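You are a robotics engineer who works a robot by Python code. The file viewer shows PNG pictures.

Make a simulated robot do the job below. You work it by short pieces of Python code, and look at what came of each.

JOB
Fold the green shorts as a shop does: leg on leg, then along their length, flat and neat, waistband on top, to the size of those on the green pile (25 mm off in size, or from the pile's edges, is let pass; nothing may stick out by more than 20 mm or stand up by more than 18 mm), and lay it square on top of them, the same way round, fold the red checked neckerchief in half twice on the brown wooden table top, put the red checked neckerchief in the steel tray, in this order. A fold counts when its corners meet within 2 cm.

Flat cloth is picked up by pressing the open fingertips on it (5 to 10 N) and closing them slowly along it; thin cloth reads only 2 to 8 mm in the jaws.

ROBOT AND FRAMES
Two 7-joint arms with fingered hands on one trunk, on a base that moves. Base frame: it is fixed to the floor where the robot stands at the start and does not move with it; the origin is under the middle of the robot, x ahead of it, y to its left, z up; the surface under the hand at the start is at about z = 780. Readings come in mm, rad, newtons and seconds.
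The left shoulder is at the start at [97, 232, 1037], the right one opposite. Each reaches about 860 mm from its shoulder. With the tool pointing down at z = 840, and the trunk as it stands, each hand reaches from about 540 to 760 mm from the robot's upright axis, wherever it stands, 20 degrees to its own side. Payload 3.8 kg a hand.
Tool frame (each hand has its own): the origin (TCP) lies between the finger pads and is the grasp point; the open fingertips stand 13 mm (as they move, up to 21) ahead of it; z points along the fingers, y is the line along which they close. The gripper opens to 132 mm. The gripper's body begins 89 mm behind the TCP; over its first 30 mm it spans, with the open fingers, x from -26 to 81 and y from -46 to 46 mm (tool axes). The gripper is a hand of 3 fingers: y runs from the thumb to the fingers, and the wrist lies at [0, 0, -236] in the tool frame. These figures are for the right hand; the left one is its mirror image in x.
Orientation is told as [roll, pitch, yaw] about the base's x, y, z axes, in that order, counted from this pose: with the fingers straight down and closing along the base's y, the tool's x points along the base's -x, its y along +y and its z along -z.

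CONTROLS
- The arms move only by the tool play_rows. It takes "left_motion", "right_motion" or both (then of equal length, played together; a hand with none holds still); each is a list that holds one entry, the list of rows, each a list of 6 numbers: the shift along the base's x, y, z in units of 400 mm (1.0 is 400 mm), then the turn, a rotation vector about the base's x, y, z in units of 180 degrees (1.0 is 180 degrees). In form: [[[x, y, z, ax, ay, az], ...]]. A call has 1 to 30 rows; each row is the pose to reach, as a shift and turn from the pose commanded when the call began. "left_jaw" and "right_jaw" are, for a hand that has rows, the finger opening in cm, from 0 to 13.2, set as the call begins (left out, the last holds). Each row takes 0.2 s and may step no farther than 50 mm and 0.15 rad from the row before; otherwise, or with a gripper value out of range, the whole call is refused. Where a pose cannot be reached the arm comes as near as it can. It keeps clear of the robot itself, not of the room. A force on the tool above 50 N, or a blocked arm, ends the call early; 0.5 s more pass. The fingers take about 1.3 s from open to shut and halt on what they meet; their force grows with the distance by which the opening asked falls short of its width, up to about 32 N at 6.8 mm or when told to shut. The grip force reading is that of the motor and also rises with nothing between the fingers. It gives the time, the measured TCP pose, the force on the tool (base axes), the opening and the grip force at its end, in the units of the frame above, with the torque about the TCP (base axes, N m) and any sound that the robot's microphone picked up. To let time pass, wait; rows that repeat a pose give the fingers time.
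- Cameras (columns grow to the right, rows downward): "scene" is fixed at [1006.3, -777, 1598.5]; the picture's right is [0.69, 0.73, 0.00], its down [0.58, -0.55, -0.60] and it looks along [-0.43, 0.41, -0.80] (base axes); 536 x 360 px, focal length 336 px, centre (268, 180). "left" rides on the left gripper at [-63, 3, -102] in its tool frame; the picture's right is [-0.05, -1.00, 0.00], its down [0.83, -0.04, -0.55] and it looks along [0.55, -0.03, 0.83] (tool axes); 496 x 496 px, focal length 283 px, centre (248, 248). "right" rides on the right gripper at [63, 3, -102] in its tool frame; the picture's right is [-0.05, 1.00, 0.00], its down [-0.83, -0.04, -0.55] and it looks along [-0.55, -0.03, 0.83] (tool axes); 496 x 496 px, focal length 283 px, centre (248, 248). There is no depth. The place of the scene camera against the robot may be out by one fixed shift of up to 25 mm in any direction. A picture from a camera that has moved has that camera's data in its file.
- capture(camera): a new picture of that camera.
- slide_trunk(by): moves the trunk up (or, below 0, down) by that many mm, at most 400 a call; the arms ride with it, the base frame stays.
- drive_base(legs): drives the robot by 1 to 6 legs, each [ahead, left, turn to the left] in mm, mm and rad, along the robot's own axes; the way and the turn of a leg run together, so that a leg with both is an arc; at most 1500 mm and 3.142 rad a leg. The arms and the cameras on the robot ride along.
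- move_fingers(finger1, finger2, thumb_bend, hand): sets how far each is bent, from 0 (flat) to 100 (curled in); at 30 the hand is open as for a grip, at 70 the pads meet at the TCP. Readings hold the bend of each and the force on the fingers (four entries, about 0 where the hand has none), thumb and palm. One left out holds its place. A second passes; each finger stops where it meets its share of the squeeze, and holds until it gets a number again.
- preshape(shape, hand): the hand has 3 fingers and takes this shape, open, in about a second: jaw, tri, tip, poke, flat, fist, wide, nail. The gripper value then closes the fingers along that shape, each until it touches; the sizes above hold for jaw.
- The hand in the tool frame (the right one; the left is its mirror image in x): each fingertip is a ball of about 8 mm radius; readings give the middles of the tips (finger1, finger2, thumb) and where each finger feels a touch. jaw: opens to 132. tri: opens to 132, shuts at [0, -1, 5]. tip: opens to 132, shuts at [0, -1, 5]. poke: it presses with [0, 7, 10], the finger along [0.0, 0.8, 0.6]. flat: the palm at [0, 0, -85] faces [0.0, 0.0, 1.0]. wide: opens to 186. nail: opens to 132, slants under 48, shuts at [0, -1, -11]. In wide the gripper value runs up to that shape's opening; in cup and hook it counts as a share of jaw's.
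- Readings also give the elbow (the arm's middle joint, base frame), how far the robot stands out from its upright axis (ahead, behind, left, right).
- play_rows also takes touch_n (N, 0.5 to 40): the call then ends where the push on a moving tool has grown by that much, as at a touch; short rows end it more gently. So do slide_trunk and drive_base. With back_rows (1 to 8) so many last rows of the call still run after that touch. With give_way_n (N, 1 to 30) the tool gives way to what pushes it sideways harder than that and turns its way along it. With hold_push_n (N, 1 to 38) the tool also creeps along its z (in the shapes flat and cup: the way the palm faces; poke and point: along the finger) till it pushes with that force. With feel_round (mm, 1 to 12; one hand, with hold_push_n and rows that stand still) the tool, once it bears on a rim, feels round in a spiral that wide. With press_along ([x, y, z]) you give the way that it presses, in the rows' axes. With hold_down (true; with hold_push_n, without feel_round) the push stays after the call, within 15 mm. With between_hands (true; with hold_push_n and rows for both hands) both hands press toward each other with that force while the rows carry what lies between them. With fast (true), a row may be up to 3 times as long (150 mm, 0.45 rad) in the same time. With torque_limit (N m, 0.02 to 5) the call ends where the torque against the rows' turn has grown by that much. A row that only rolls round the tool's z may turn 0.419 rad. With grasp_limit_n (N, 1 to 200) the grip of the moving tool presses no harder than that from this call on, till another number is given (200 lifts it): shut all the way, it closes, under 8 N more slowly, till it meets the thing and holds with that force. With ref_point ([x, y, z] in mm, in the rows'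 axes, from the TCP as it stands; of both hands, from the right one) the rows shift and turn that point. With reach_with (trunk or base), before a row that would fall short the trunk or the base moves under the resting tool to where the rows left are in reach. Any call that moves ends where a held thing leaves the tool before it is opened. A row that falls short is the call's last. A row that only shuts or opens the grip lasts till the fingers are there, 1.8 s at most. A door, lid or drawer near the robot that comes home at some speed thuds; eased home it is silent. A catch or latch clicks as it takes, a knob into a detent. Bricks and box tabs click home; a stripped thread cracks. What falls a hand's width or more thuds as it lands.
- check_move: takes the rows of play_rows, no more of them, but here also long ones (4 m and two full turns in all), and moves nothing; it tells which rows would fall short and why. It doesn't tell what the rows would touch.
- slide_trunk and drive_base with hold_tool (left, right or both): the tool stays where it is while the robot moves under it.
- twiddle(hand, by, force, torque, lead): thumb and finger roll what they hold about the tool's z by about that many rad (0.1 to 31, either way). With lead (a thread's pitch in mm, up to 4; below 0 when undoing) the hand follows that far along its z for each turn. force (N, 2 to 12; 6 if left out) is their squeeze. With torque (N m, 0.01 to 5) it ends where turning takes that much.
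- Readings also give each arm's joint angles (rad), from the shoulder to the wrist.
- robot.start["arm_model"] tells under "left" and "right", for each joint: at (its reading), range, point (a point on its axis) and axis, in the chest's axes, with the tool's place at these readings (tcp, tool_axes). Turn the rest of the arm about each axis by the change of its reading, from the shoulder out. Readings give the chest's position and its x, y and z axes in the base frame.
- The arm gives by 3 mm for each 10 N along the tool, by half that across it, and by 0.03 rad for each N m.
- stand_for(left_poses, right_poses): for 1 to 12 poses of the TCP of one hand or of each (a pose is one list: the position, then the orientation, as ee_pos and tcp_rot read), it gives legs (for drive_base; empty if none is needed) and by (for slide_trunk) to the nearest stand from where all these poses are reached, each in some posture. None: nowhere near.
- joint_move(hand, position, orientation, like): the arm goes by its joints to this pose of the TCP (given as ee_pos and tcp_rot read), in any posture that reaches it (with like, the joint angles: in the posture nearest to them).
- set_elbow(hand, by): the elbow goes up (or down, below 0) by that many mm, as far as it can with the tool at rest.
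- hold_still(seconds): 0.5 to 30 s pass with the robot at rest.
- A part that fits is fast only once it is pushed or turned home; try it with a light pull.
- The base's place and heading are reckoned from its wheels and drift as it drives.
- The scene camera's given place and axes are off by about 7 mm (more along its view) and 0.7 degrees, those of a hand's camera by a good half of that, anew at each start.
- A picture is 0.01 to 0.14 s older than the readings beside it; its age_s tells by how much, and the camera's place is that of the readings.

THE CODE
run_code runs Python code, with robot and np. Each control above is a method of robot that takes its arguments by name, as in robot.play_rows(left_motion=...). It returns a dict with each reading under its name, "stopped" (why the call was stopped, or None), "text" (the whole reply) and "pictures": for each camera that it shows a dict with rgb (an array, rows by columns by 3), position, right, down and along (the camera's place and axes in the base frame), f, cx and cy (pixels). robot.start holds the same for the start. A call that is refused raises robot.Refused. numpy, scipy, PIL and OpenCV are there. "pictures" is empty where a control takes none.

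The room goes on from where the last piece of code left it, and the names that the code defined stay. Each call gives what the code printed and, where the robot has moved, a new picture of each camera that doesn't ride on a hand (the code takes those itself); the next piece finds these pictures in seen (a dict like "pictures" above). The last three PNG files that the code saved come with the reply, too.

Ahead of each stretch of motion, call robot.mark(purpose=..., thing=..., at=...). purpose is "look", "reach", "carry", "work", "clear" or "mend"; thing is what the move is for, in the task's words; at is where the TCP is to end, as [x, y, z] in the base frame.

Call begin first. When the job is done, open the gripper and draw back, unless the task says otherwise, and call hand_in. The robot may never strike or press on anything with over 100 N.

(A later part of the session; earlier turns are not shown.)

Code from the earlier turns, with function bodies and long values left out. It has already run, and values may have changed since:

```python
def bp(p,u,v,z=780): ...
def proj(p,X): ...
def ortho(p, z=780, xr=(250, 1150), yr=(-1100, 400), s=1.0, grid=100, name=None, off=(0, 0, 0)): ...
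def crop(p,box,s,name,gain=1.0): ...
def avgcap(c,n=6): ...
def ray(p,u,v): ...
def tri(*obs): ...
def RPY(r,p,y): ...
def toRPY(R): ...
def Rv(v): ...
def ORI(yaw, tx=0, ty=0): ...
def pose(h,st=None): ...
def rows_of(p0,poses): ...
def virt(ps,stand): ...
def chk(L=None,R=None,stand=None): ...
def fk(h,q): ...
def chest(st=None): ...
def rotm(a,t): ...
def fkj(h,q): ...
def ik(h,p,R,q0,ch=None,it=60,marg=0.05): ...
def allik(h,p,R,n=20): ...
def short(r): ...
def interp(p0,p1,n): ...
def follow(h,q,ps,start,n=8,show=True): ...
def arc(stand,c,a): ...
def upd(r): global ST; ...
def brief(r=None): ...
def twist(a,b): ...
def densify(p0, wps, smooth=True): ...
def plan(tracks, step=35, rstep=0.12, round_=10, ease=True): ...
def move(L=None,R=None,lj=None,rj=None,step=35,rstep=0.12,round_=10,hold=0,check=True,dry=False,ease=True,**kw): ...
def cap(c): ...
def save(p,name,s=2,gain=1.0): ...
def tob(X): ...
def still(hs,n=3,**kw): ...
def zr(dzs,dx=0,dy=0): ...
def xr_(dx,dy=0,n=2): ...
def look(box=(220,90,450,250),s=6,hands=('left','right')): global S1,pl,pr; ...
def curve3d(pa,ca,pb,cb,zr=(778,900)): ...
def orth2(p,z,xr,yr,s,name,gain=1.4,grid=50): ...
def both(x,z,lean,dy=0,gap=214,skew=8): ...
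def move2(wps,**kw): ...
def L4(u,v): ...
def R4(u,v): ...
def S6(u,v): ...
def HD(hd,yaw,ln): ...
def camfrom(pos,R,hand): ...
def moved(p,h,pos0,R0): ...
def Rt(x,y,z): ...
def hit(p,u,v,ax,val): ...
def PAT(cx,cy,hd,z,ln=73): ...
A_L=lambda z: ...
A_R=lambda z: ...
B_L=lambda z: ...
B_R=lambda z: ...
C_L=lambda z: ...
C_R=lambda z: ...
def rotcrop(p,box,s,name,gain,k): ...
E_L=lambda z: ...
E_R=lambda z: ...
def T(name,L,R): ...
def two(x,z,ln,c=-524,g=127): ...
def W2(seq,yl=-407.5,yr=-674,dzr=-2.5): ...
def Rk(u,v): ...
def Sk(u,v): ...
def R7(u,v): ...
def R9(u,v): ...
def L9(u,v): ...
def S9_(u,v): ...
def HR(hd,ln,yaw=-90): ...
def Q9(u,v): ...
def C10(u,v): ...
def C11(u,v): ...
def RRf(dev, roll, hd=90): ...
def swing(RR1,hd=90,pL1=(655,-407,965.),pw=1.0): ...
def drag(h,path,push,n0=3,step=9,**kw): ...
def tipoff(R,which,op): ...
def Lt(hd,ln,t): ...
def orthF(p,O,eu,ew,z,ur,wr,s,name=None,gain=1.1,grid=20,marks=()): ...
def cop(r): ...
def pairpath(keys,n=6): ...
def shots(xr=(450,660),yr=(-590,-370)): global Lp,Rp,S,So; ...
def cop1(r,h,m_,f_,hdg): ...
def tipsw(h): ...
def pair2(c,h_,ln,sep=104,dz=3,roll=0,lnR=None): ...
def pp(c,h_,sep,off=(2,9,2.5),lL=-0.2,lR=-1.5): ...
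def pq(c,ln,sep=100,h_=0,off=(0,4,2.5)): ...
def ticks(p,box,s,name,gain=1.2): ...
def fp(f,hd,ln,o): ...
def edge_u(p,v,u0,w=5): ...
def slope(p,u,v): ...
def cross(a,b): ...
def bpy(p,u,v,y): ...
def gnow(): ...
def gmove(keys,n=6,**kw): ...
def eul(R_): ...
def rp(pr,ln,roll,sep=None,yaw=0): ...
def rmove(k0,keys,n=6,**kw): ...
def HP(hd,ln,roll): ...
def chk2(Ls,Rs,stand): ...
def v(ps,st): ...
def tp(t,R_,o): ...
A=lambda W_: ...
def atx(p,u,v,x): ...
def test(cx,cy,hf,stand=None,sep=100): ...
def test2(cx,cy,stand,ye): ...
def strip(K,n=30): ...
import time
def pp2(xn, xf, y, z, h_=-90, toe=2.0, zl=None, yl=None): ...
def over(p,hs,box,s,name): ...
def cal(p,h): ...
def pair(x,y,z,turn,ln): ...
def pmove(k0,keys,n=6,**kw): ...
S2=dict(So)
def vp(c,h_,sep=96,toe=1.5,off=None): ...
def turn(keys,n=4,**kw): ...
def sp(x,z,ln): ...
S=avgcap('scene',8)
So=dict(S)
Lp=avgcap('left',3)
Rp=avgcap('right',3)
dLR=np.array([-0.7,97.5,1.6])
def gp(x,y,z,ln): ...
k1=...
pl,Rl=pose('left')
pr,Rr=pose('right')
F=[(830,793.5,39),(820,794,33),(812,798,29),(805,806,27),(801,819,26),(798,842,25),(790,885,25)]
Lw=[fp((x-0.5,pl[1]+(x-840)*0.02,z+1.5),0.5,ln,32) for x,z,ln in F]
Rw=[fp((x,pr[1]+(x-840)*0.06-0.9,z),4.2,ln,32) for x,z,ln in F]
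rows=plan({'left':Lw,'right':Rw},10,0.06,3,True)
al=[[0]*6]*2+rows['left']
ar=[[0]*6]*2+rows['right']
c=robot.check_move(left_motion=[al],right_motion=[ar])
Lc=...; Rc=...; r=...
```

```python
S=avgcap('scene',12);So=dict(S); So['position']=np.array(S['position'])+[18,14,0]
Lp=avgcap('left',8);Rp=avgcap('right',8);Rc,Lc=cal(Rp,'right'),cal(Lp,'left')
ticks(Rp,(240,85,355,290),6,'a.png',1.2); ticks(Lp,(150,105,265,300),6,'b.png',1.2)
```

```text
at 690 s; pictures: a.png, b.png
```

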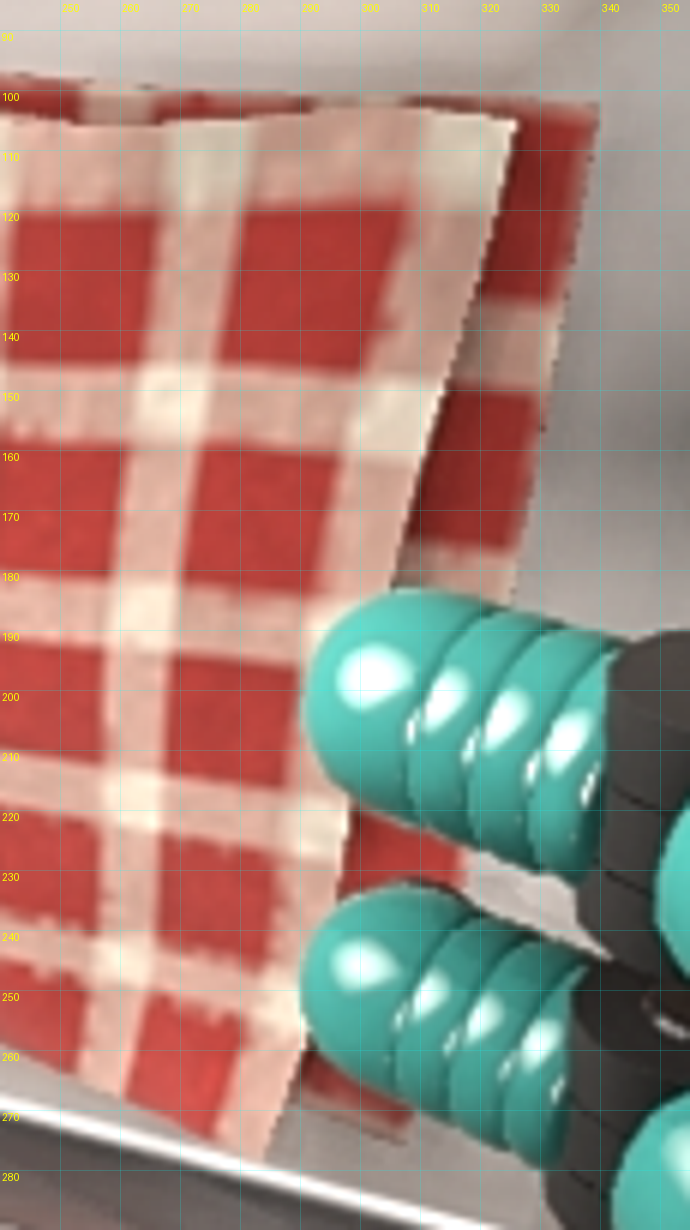

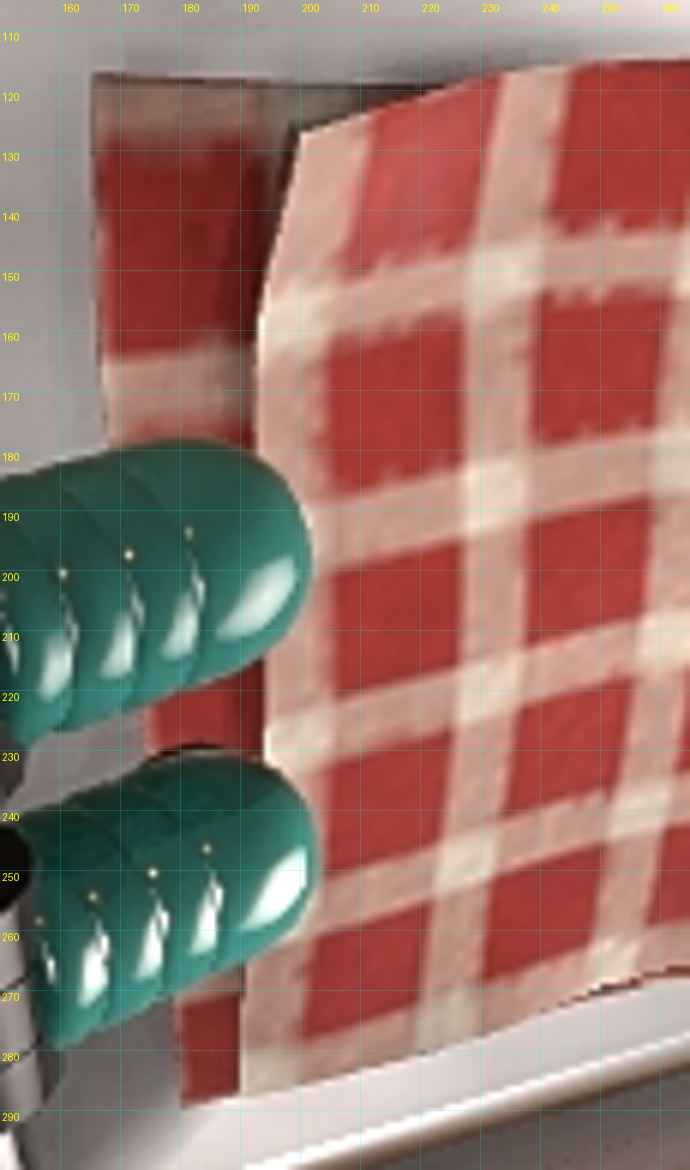

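```python
T={nm:tri((Rc,*a),(Lc,*b)) for nm,a,b in [('top corner',(326,105),(190,289)),('lowT corner',(340,102),(180.5,290)),('upper D',(283,279),(200,127)),('lower D',(307,276),(165.5,117.5)),('top s1',(312,155),(191,257)),('top s4',(291,255),(193,159))]}
for k,v_ in T.items(): print(k,v_)
print(np.linalg.norm(T['top corner'][0]-T['lowT corner'][0]),np.linalg.norm(T['upper D'][0]-T['lower D'][0]))
print('E',tri((Rc,149,93),(S2 if False else Lc,285,266)) if False else bp(Rc,149,93,788).round(1),'C',bp(Lc,349,122,790).round(1))
ticks(Rp,(140,80,260,200),8,'a.png',1.2); ticks(Lp,(245,105,365,225),8,'b.png',1.2)
```

```text
top corner (array([ 810.6, -477.9,  791.8]), [0.1, 0.1])
lowT corner (array([ 802.6, -479.6,  788. ]), [0.4, 0.4])
upper D (array([ 824. , -330. ,  798.1]), [2.0, 2.0])
lower D (array([ 805.3, -326.7,  780.6]), [2.3, 2.3])
top s1 (array([ 815.5, -444.2,  787. ]), [1.1, 1.1])
top s4 (array([ 820.8, -353.8,  790.1]), [2.2, 2.2])
9.018314698434503 25.823051717409424
E [ 958.4 -474.8  788. ] C [ 961.7 -331.7  790. ]
at 690 s; pictures: a.png, b.png
```

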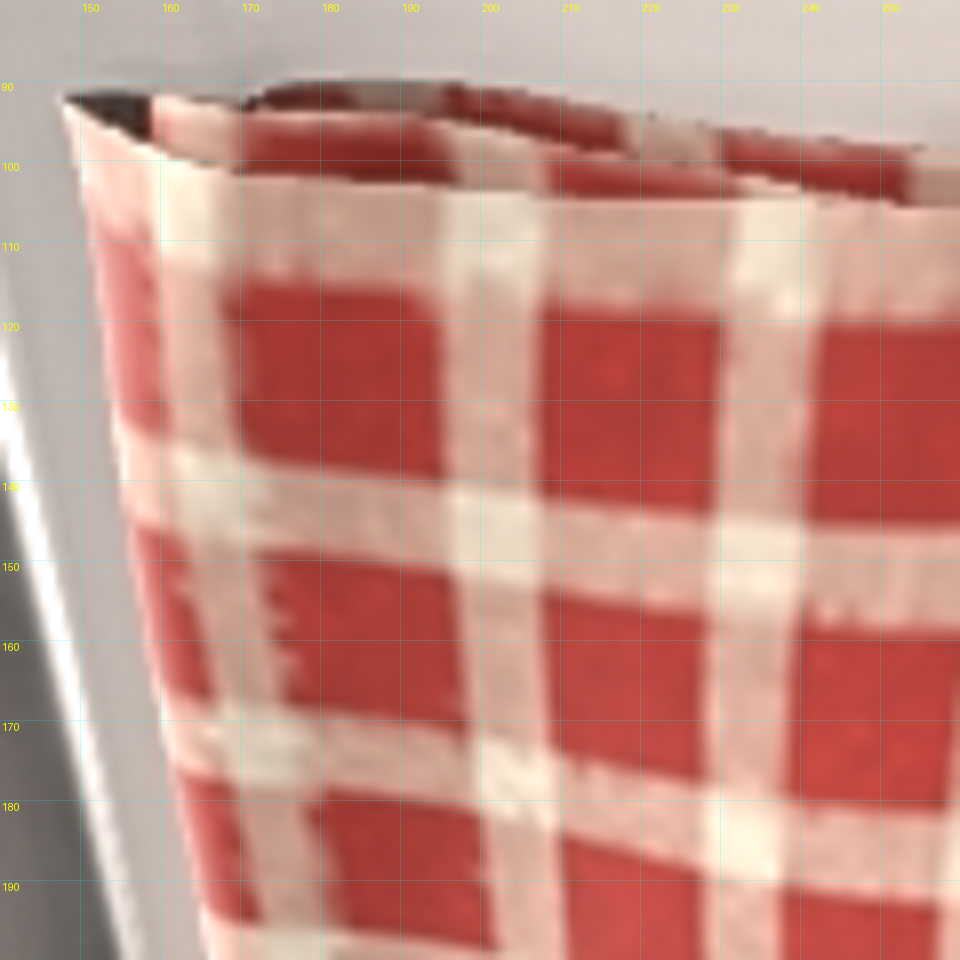

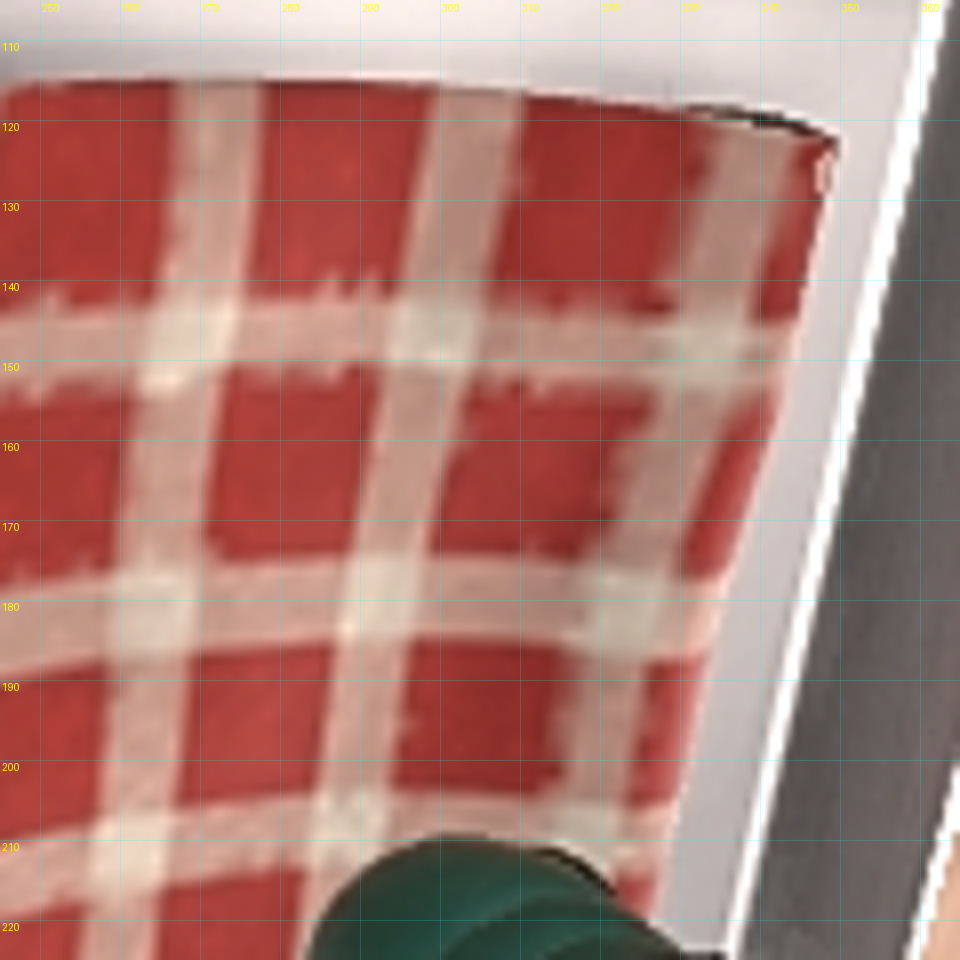

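```python
Rw1=A([((808,-432,905),HP(4,25,-30)),((805,-410,905),HP(4,25,-70)),((803,-385,898),HP(3,25,-110))])
Rw2=A([((806,-360,880),HP(2,26,-145))])+[tp((803,-336,835),HP(2,26,-179),30)]
Lw1=A([((805,-290,905),HD(0,90,25)),((800,-230,900),HD(0,90,25)),((800,-185,885),HD(0,90,25))])
ins=[tp(t,HP(2,ln,-179),30) for t,ln in [((806,-336,806),27),((818,-336,793),31),((838,-343,793),43),((822,-343,797),35)]]
print(short(chk(L=Lw1+[Lw1[-1]]*6,R=Rw1+Rw2+ins)))
```

```text
every row is in reach
at 690 s; pictures: scene
```

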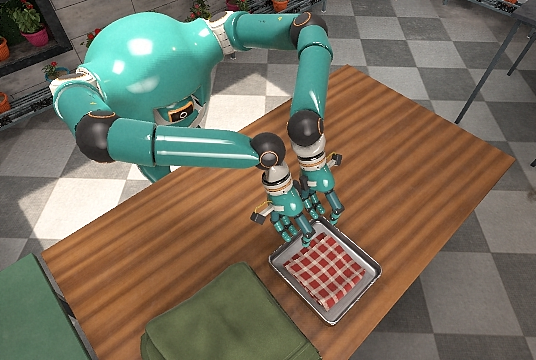

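```python
shots((740,1010),(-520,-280))
print(pose('left'),pose('right'))
print(Lw1,Rw1,Rw2,ins)
import inspect
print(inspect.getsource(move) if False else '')
```

```text
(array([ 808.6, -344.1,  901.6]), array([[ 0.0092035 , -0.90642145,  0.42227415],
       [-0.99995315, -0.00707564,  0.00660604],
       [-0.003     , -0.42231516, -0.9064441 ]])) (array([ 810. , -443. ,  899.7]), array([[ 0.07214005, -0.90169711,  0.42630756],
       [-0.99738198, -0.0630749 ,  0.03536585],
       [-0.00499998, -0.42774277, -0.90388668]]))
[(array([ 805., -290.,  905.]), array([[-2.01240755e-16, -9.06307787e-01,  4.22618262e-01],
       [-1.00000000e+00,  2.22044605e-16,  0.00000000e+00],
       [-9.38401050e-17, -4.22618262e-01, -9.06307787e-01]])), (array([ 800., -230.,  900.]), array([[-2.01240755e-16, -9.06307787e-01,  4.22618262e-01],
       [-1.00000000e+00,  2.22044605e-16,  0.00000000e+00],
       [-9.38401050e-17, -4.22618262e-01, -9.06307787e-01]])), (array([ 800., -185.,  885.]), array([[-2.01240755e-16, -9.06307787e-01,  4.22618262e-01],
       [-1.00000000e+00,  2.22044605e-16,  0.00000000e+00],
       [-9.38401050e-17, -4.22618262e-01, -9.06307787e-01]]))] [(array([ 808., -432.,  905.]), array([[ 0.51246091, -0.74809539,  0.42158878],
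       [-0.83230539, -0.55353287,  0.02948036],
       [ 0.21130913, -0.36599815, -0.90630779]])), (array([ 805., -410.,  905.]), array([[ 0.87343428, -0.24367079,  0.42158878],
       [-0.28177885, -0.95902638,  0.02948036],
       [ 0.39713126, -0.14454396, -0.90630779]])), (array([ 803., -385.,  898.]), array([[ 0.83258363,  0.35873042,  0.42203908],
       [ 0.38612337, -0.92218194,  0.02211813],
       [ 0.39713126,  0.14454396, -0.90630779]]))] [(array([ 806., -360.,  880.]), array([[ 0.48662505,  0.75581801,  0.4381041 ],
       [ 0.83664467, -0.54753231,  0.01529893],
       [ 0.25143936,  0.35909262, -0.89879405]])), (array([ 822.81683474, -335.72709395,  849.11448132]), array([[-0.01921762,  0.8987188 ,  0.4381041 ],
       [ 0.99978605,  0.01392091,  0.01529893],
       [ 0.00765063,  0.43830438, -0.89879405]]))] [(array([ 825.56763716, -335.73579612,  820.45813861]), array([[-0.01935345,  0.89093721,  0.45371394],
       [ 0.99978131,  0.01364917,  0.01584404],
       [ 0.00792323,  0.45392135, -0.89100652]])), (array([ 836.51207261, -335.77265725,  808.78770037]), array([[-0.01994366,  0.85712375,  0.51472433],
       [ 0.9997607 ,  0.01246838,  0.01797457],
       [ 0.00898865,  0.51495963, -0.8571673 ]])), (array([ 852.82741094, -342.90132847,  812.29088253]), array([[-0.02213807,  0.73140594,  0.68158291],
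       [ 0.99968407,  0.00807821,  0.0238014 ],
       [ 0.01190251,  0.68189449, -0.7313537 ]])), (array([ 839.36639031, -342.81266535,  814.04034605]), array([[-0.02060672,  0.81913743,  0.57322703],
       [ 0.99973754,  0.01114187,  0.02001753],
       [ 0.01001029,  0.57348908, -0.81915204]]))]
at 690 s; pictures: r.png, l.png, s.png
```

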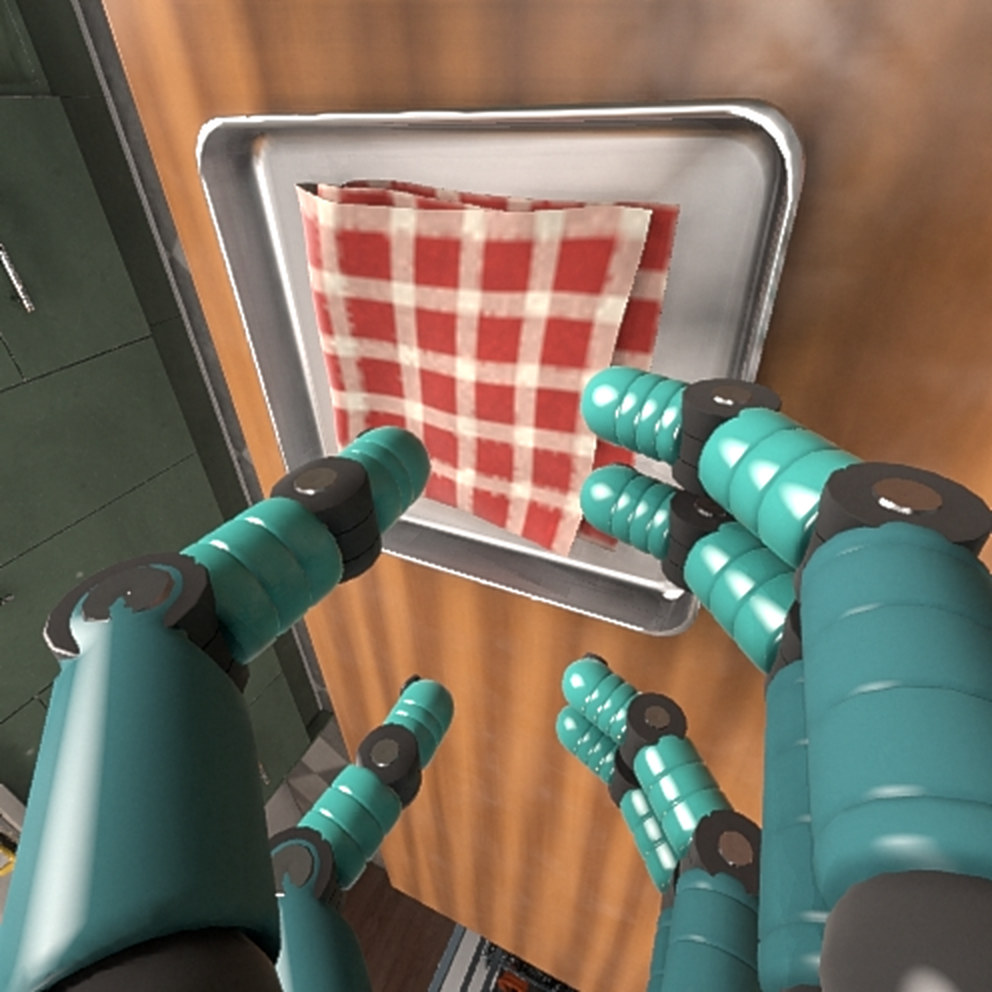

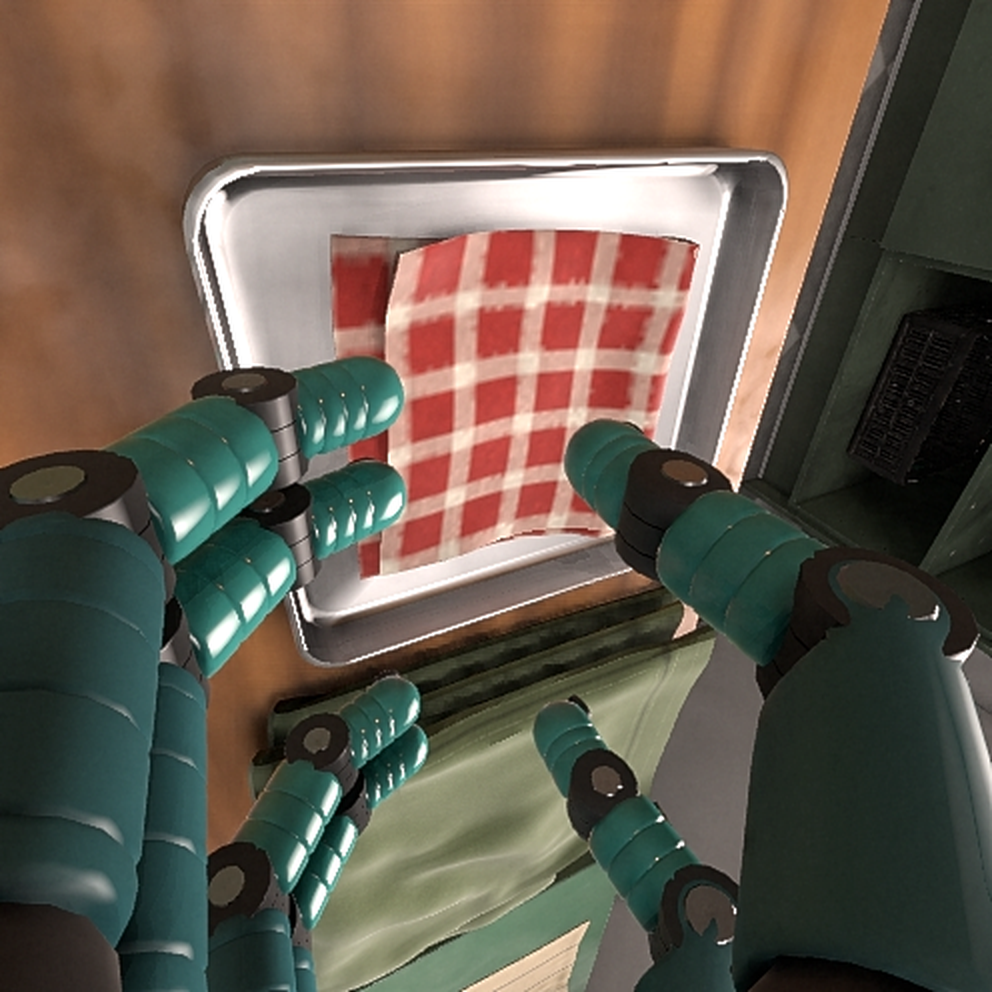

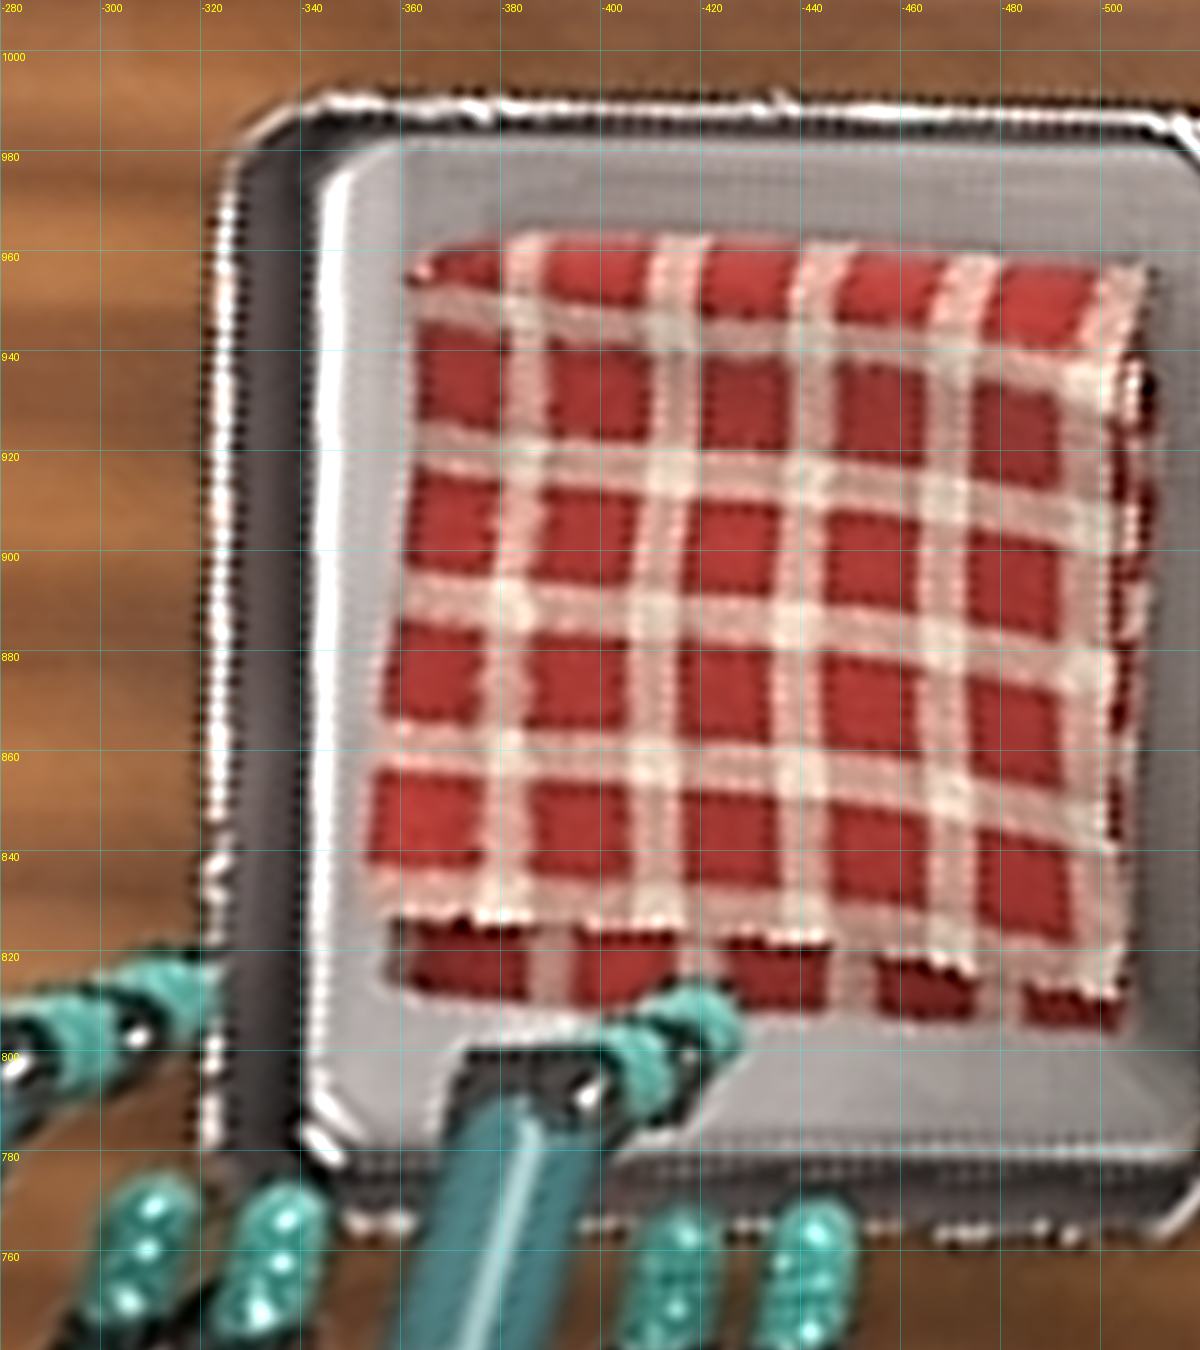

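```python
robot.mark(purpose='mend',thing='red checked neckerchief',at=[823,-336,849])
r=move(L=Lw1,R=Rw1)
print(r is not None and r['stopped'])
if r is not None and r['stopped'] is None:
    r=move(R=Rw2,rj=3.0)
    print(r is not None and r['stopped'])
print(pose('right'),tipsw('right'))
shots((740,1010),(-520,-280))
```

```text
stopped: None | t 694.4 []
left [800.5, -185.2, 884.9] [-24.7   0.1  89.9] F [1.5, -1.5, -0.1] open 32.6 gf 0.1 ff [0.0, 0.1, 0.0, 0.1, 0.0, 0.0] q [ 2.38  1.13 -1.82  1.42 -1.48  1.06  0.77]
right [803.0, -385.4, 897.9] [   9.5   23.4 -154.8] F [0.6, -1.2, 0.8] open 32.6 gf 0.0 ff [0.0, 0.0, 0.0, 0.0, 0.0, 0.1] q [ 2.41  0.55 -1.71  1.07 -1.5   1.22 -0.89]
base [107.3, -427.0, 0.033] chest [157.3, -425.4, 1025.7]
None
stopped: None | t 697.2 []
left [800.5, -185.1, 884.9] [-24.8   0.1  89.9] F [1.4, -1.1, -0.2] open 32.6 gf 0.0 ff [0.1, 0.0, 0.0, 0.0, 0.0, 0.0] q [ 2.38  1.13 -1.82  1.42 -1.48  1.06  0.77]
right [822.7, -335.7, 848.4] [ 25.8   0.4 -88.9] F [-0.1, -1.6, 0.3] open 30.1 gf 0.0 ff [0.1, 0.1, 0.0, 0.1, 0.0, 0.0] q [ 2.31  0.31 -1.69  0.74 -1.54  1.18 -2.16]
base [107.3, -427.0, 0.033] chest [157.3, -425.4, 1025.7]
None
(array([ 822.7, -335.7,  848.4]), array([[-0.01879476,  0.90034527,  0.43477023],
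       [ 0.99979886,  0.01387991,  0.01447724],
       [ 0.00699994,  0.43495488, -0.90042504]])) [[ 845.2 -322.5  854.3]
 [ 846.2 -347.   854.2]
 [ 802.7 -336.   834.3]]
at 697 s; pictures: scene, r.png, l.png, s.png
```

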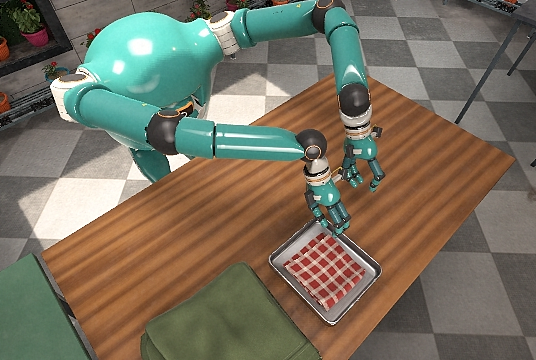

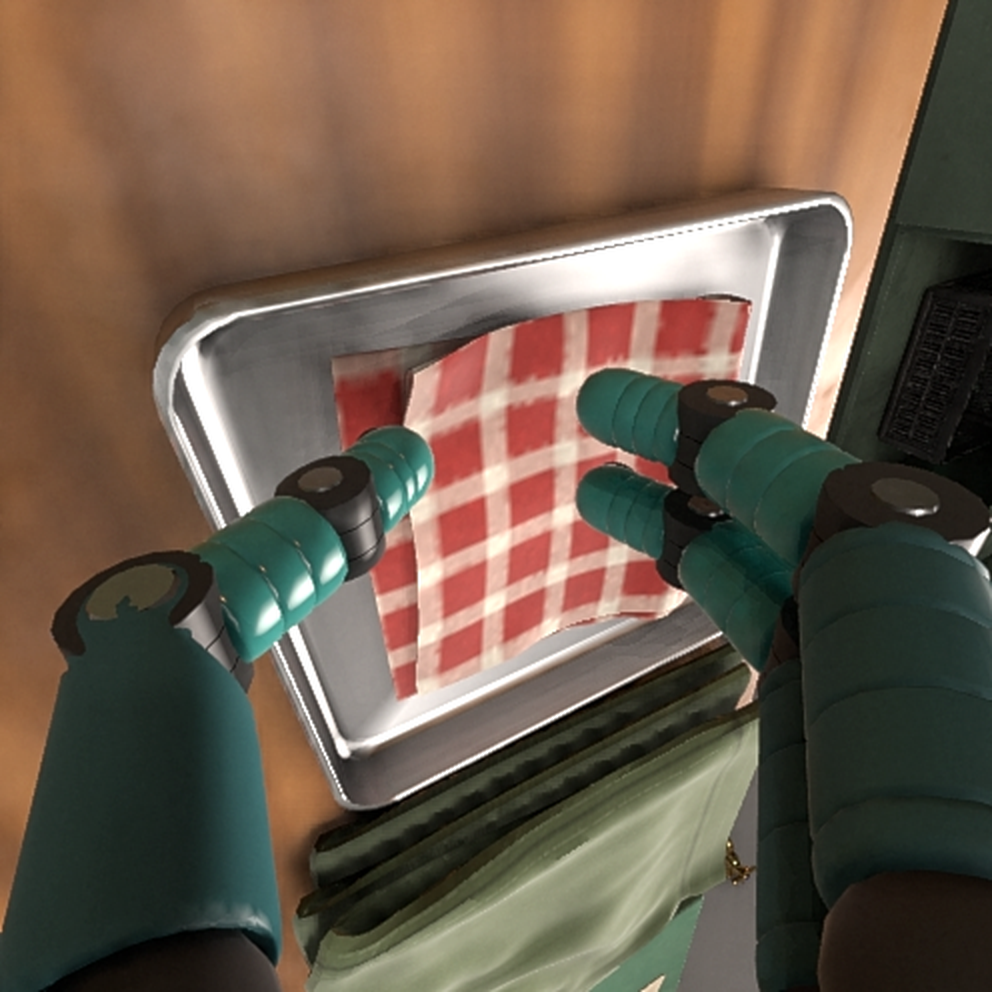

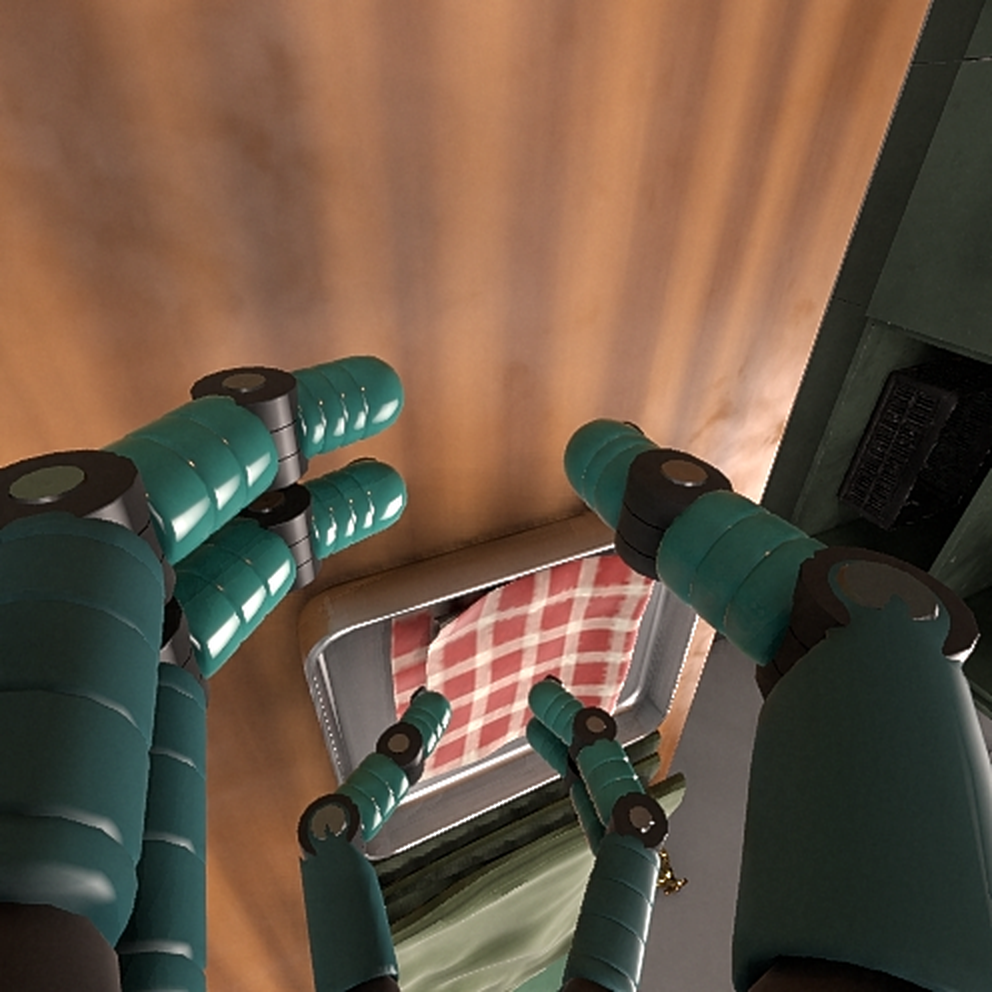

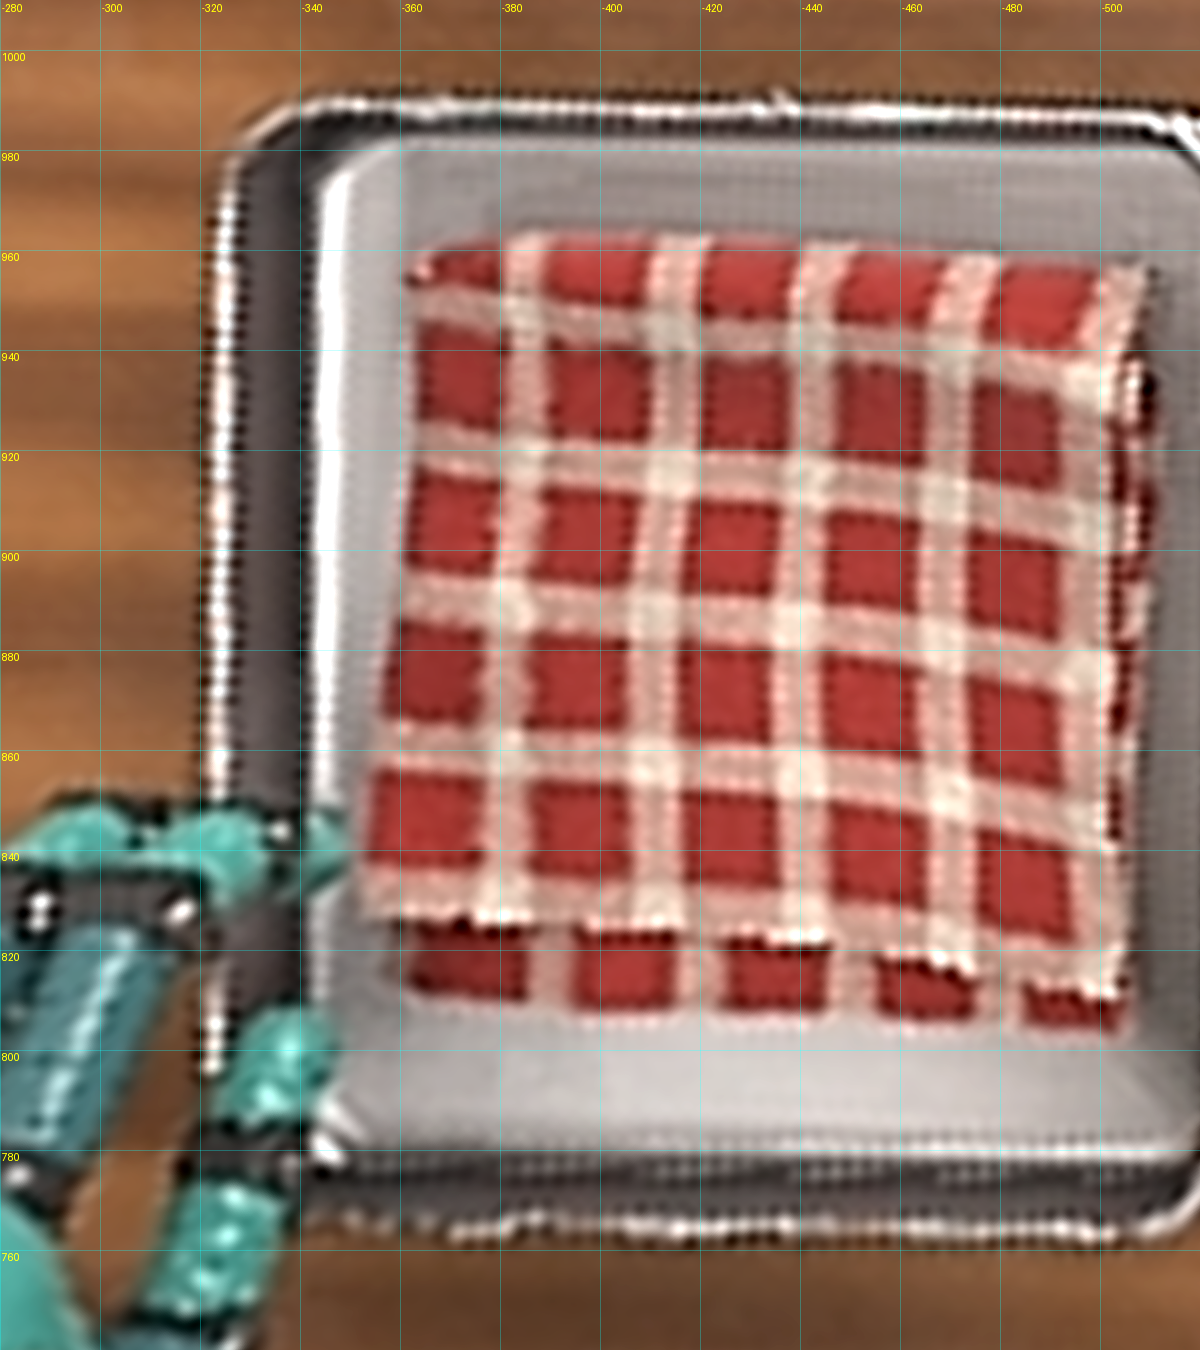

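```python
Rc,Lc=cal(Rp,'right'),cal(Lp,'left')
ticks(Rp,(150,140,290,250),8,'a.png',1.3)
ticks(Lp,(180,270,290,370),10,'b.png',1.5)
for P in [(824,-330,798),(805.3,-326.7,780.6),(810.6,-477.9,791.8),(802.6,-479.6,788)]:
    print(P,proj(Rc,np.array(P)),proj(Lc,np.array(P)))
print(Rc['position'],Lc['position'])
```

```text
(824, -330, 798) (array([214.5702482 , 186.07465042]), np.float64(155.58174)) (array([221.37929891, 306.22036651]), np.float64(269.45073))
(805.3, -326.7, 780.6) (array([172.57386028, 177.19762108]), np.float64(160.62762999999998)) (array([196.76160126, 296.75674408]), np.float64(273.55746999999997))
(810.6, -477.9, 791.8) (array([216.74217814, 356.37061331]), np.float64(235.94955000000004)) (array([208.108525  , 389.66559847]), np.float64(351.33146000000005))
(802.6, -479.6, 788) (array([206.40415575, 357.94848371]), np.float64(237.00870000000003)) (array([200.99744379, 390.12406722]), np.float64(352.1138700000001))
[ 780.6 -274.2  942.1] [ 752.7 -128.5  974.1]
at 697 s; pictures: a.png, b.png
```

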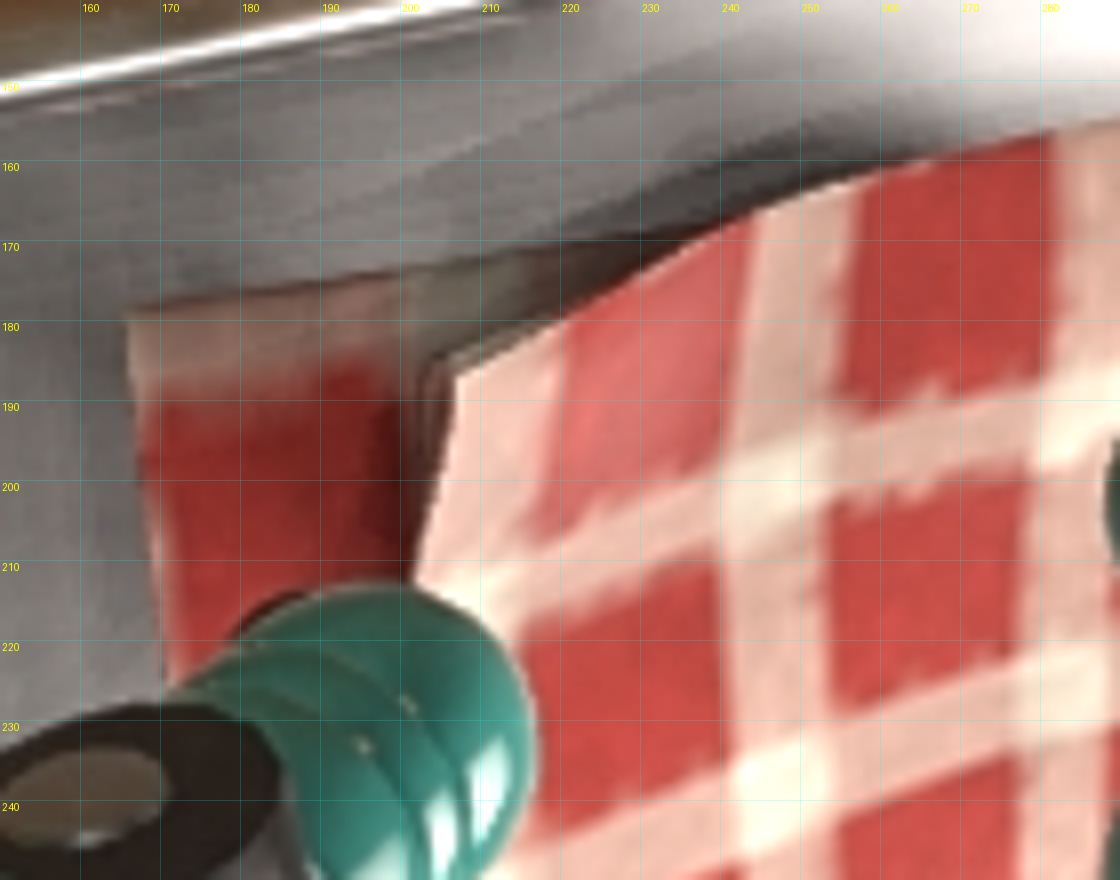

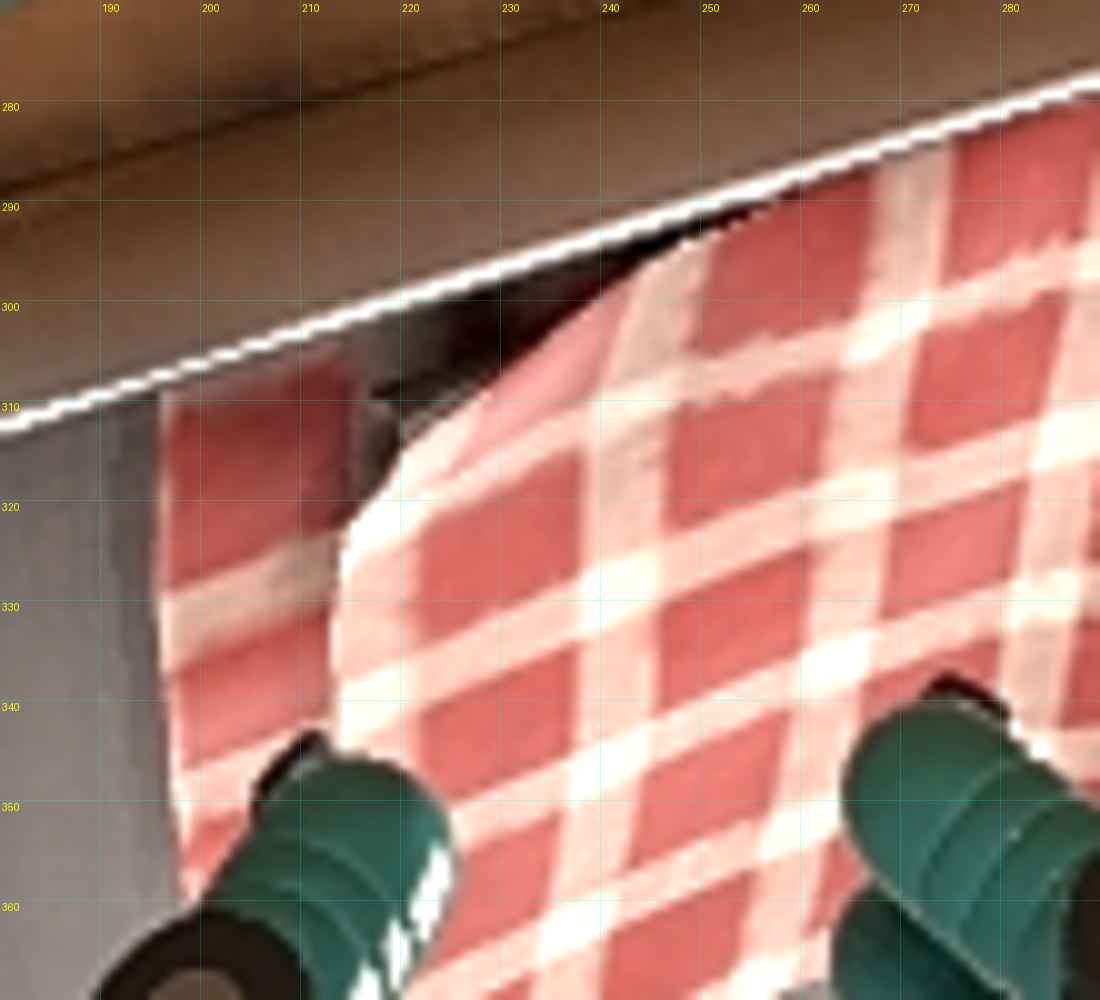

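```python
for t in tipsw('right'):
    print(t,proj(Lc,t),proj(Rc,t))
# check crossings
pts={'D top':((207,187),(220,314.5)),'x1':((246.5,200.5),(242,310)),'edge1':((206,214),(218,323)),'x2':((247.5,238.5),(242,328)),'edge x1':((250,164.5),(247,295)),'under':((203,184.5),(217,310))}
for k,(a,b) in pts.items():
    print(k,tri((Rc,*a),(Lc,*b)))
ticks(Lp,(180,330,330,430),8,'b.png',1.3)
ticks(Rp,(160,230,380,370),5,'a.png',1.3)
```

```text
[ 845.2 -322.5  854.3] (array([270.87455997, 340.20280299]), np.float64(231.38545000000008)) (array([306.97094215, 201.73866553]), np.float64(115.77441000000006))
[ 846.2 -347.   854.2] (array([268.74943337, 357.74156708]), np.float64(245.46214999999998)) (array([305.17956276, 250.77498253]), np.float64(129.49348))
[ 802.7 -336.   834.3] (array([213.3934889 , 348.23472373]), np.float64(237.88875000000007)) (array([197.20534502, 234.4552641 ]), np.float64(123.68286000000006))
D top (array([ 816.6, -324.3,  811.7]), [0.6, 0.6])
x1 (array([ 843.8, -342. ,  799.5]), [1.7, 1.7])
edge1 (array([ 815.9, -340.6,  807.2]), [1.2, 1.2])
x2 (array([ 843. , -366.6,  801.9]), [2.7, 2.7])
edge x1 (array([ 846.5, -320.5,  801.5]), [2.0, 2.0])
under (array([ 816.4, -325.2,  805. ]), [0.5, 0.5])
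at 697 s; pictures: b.png, a.png
```

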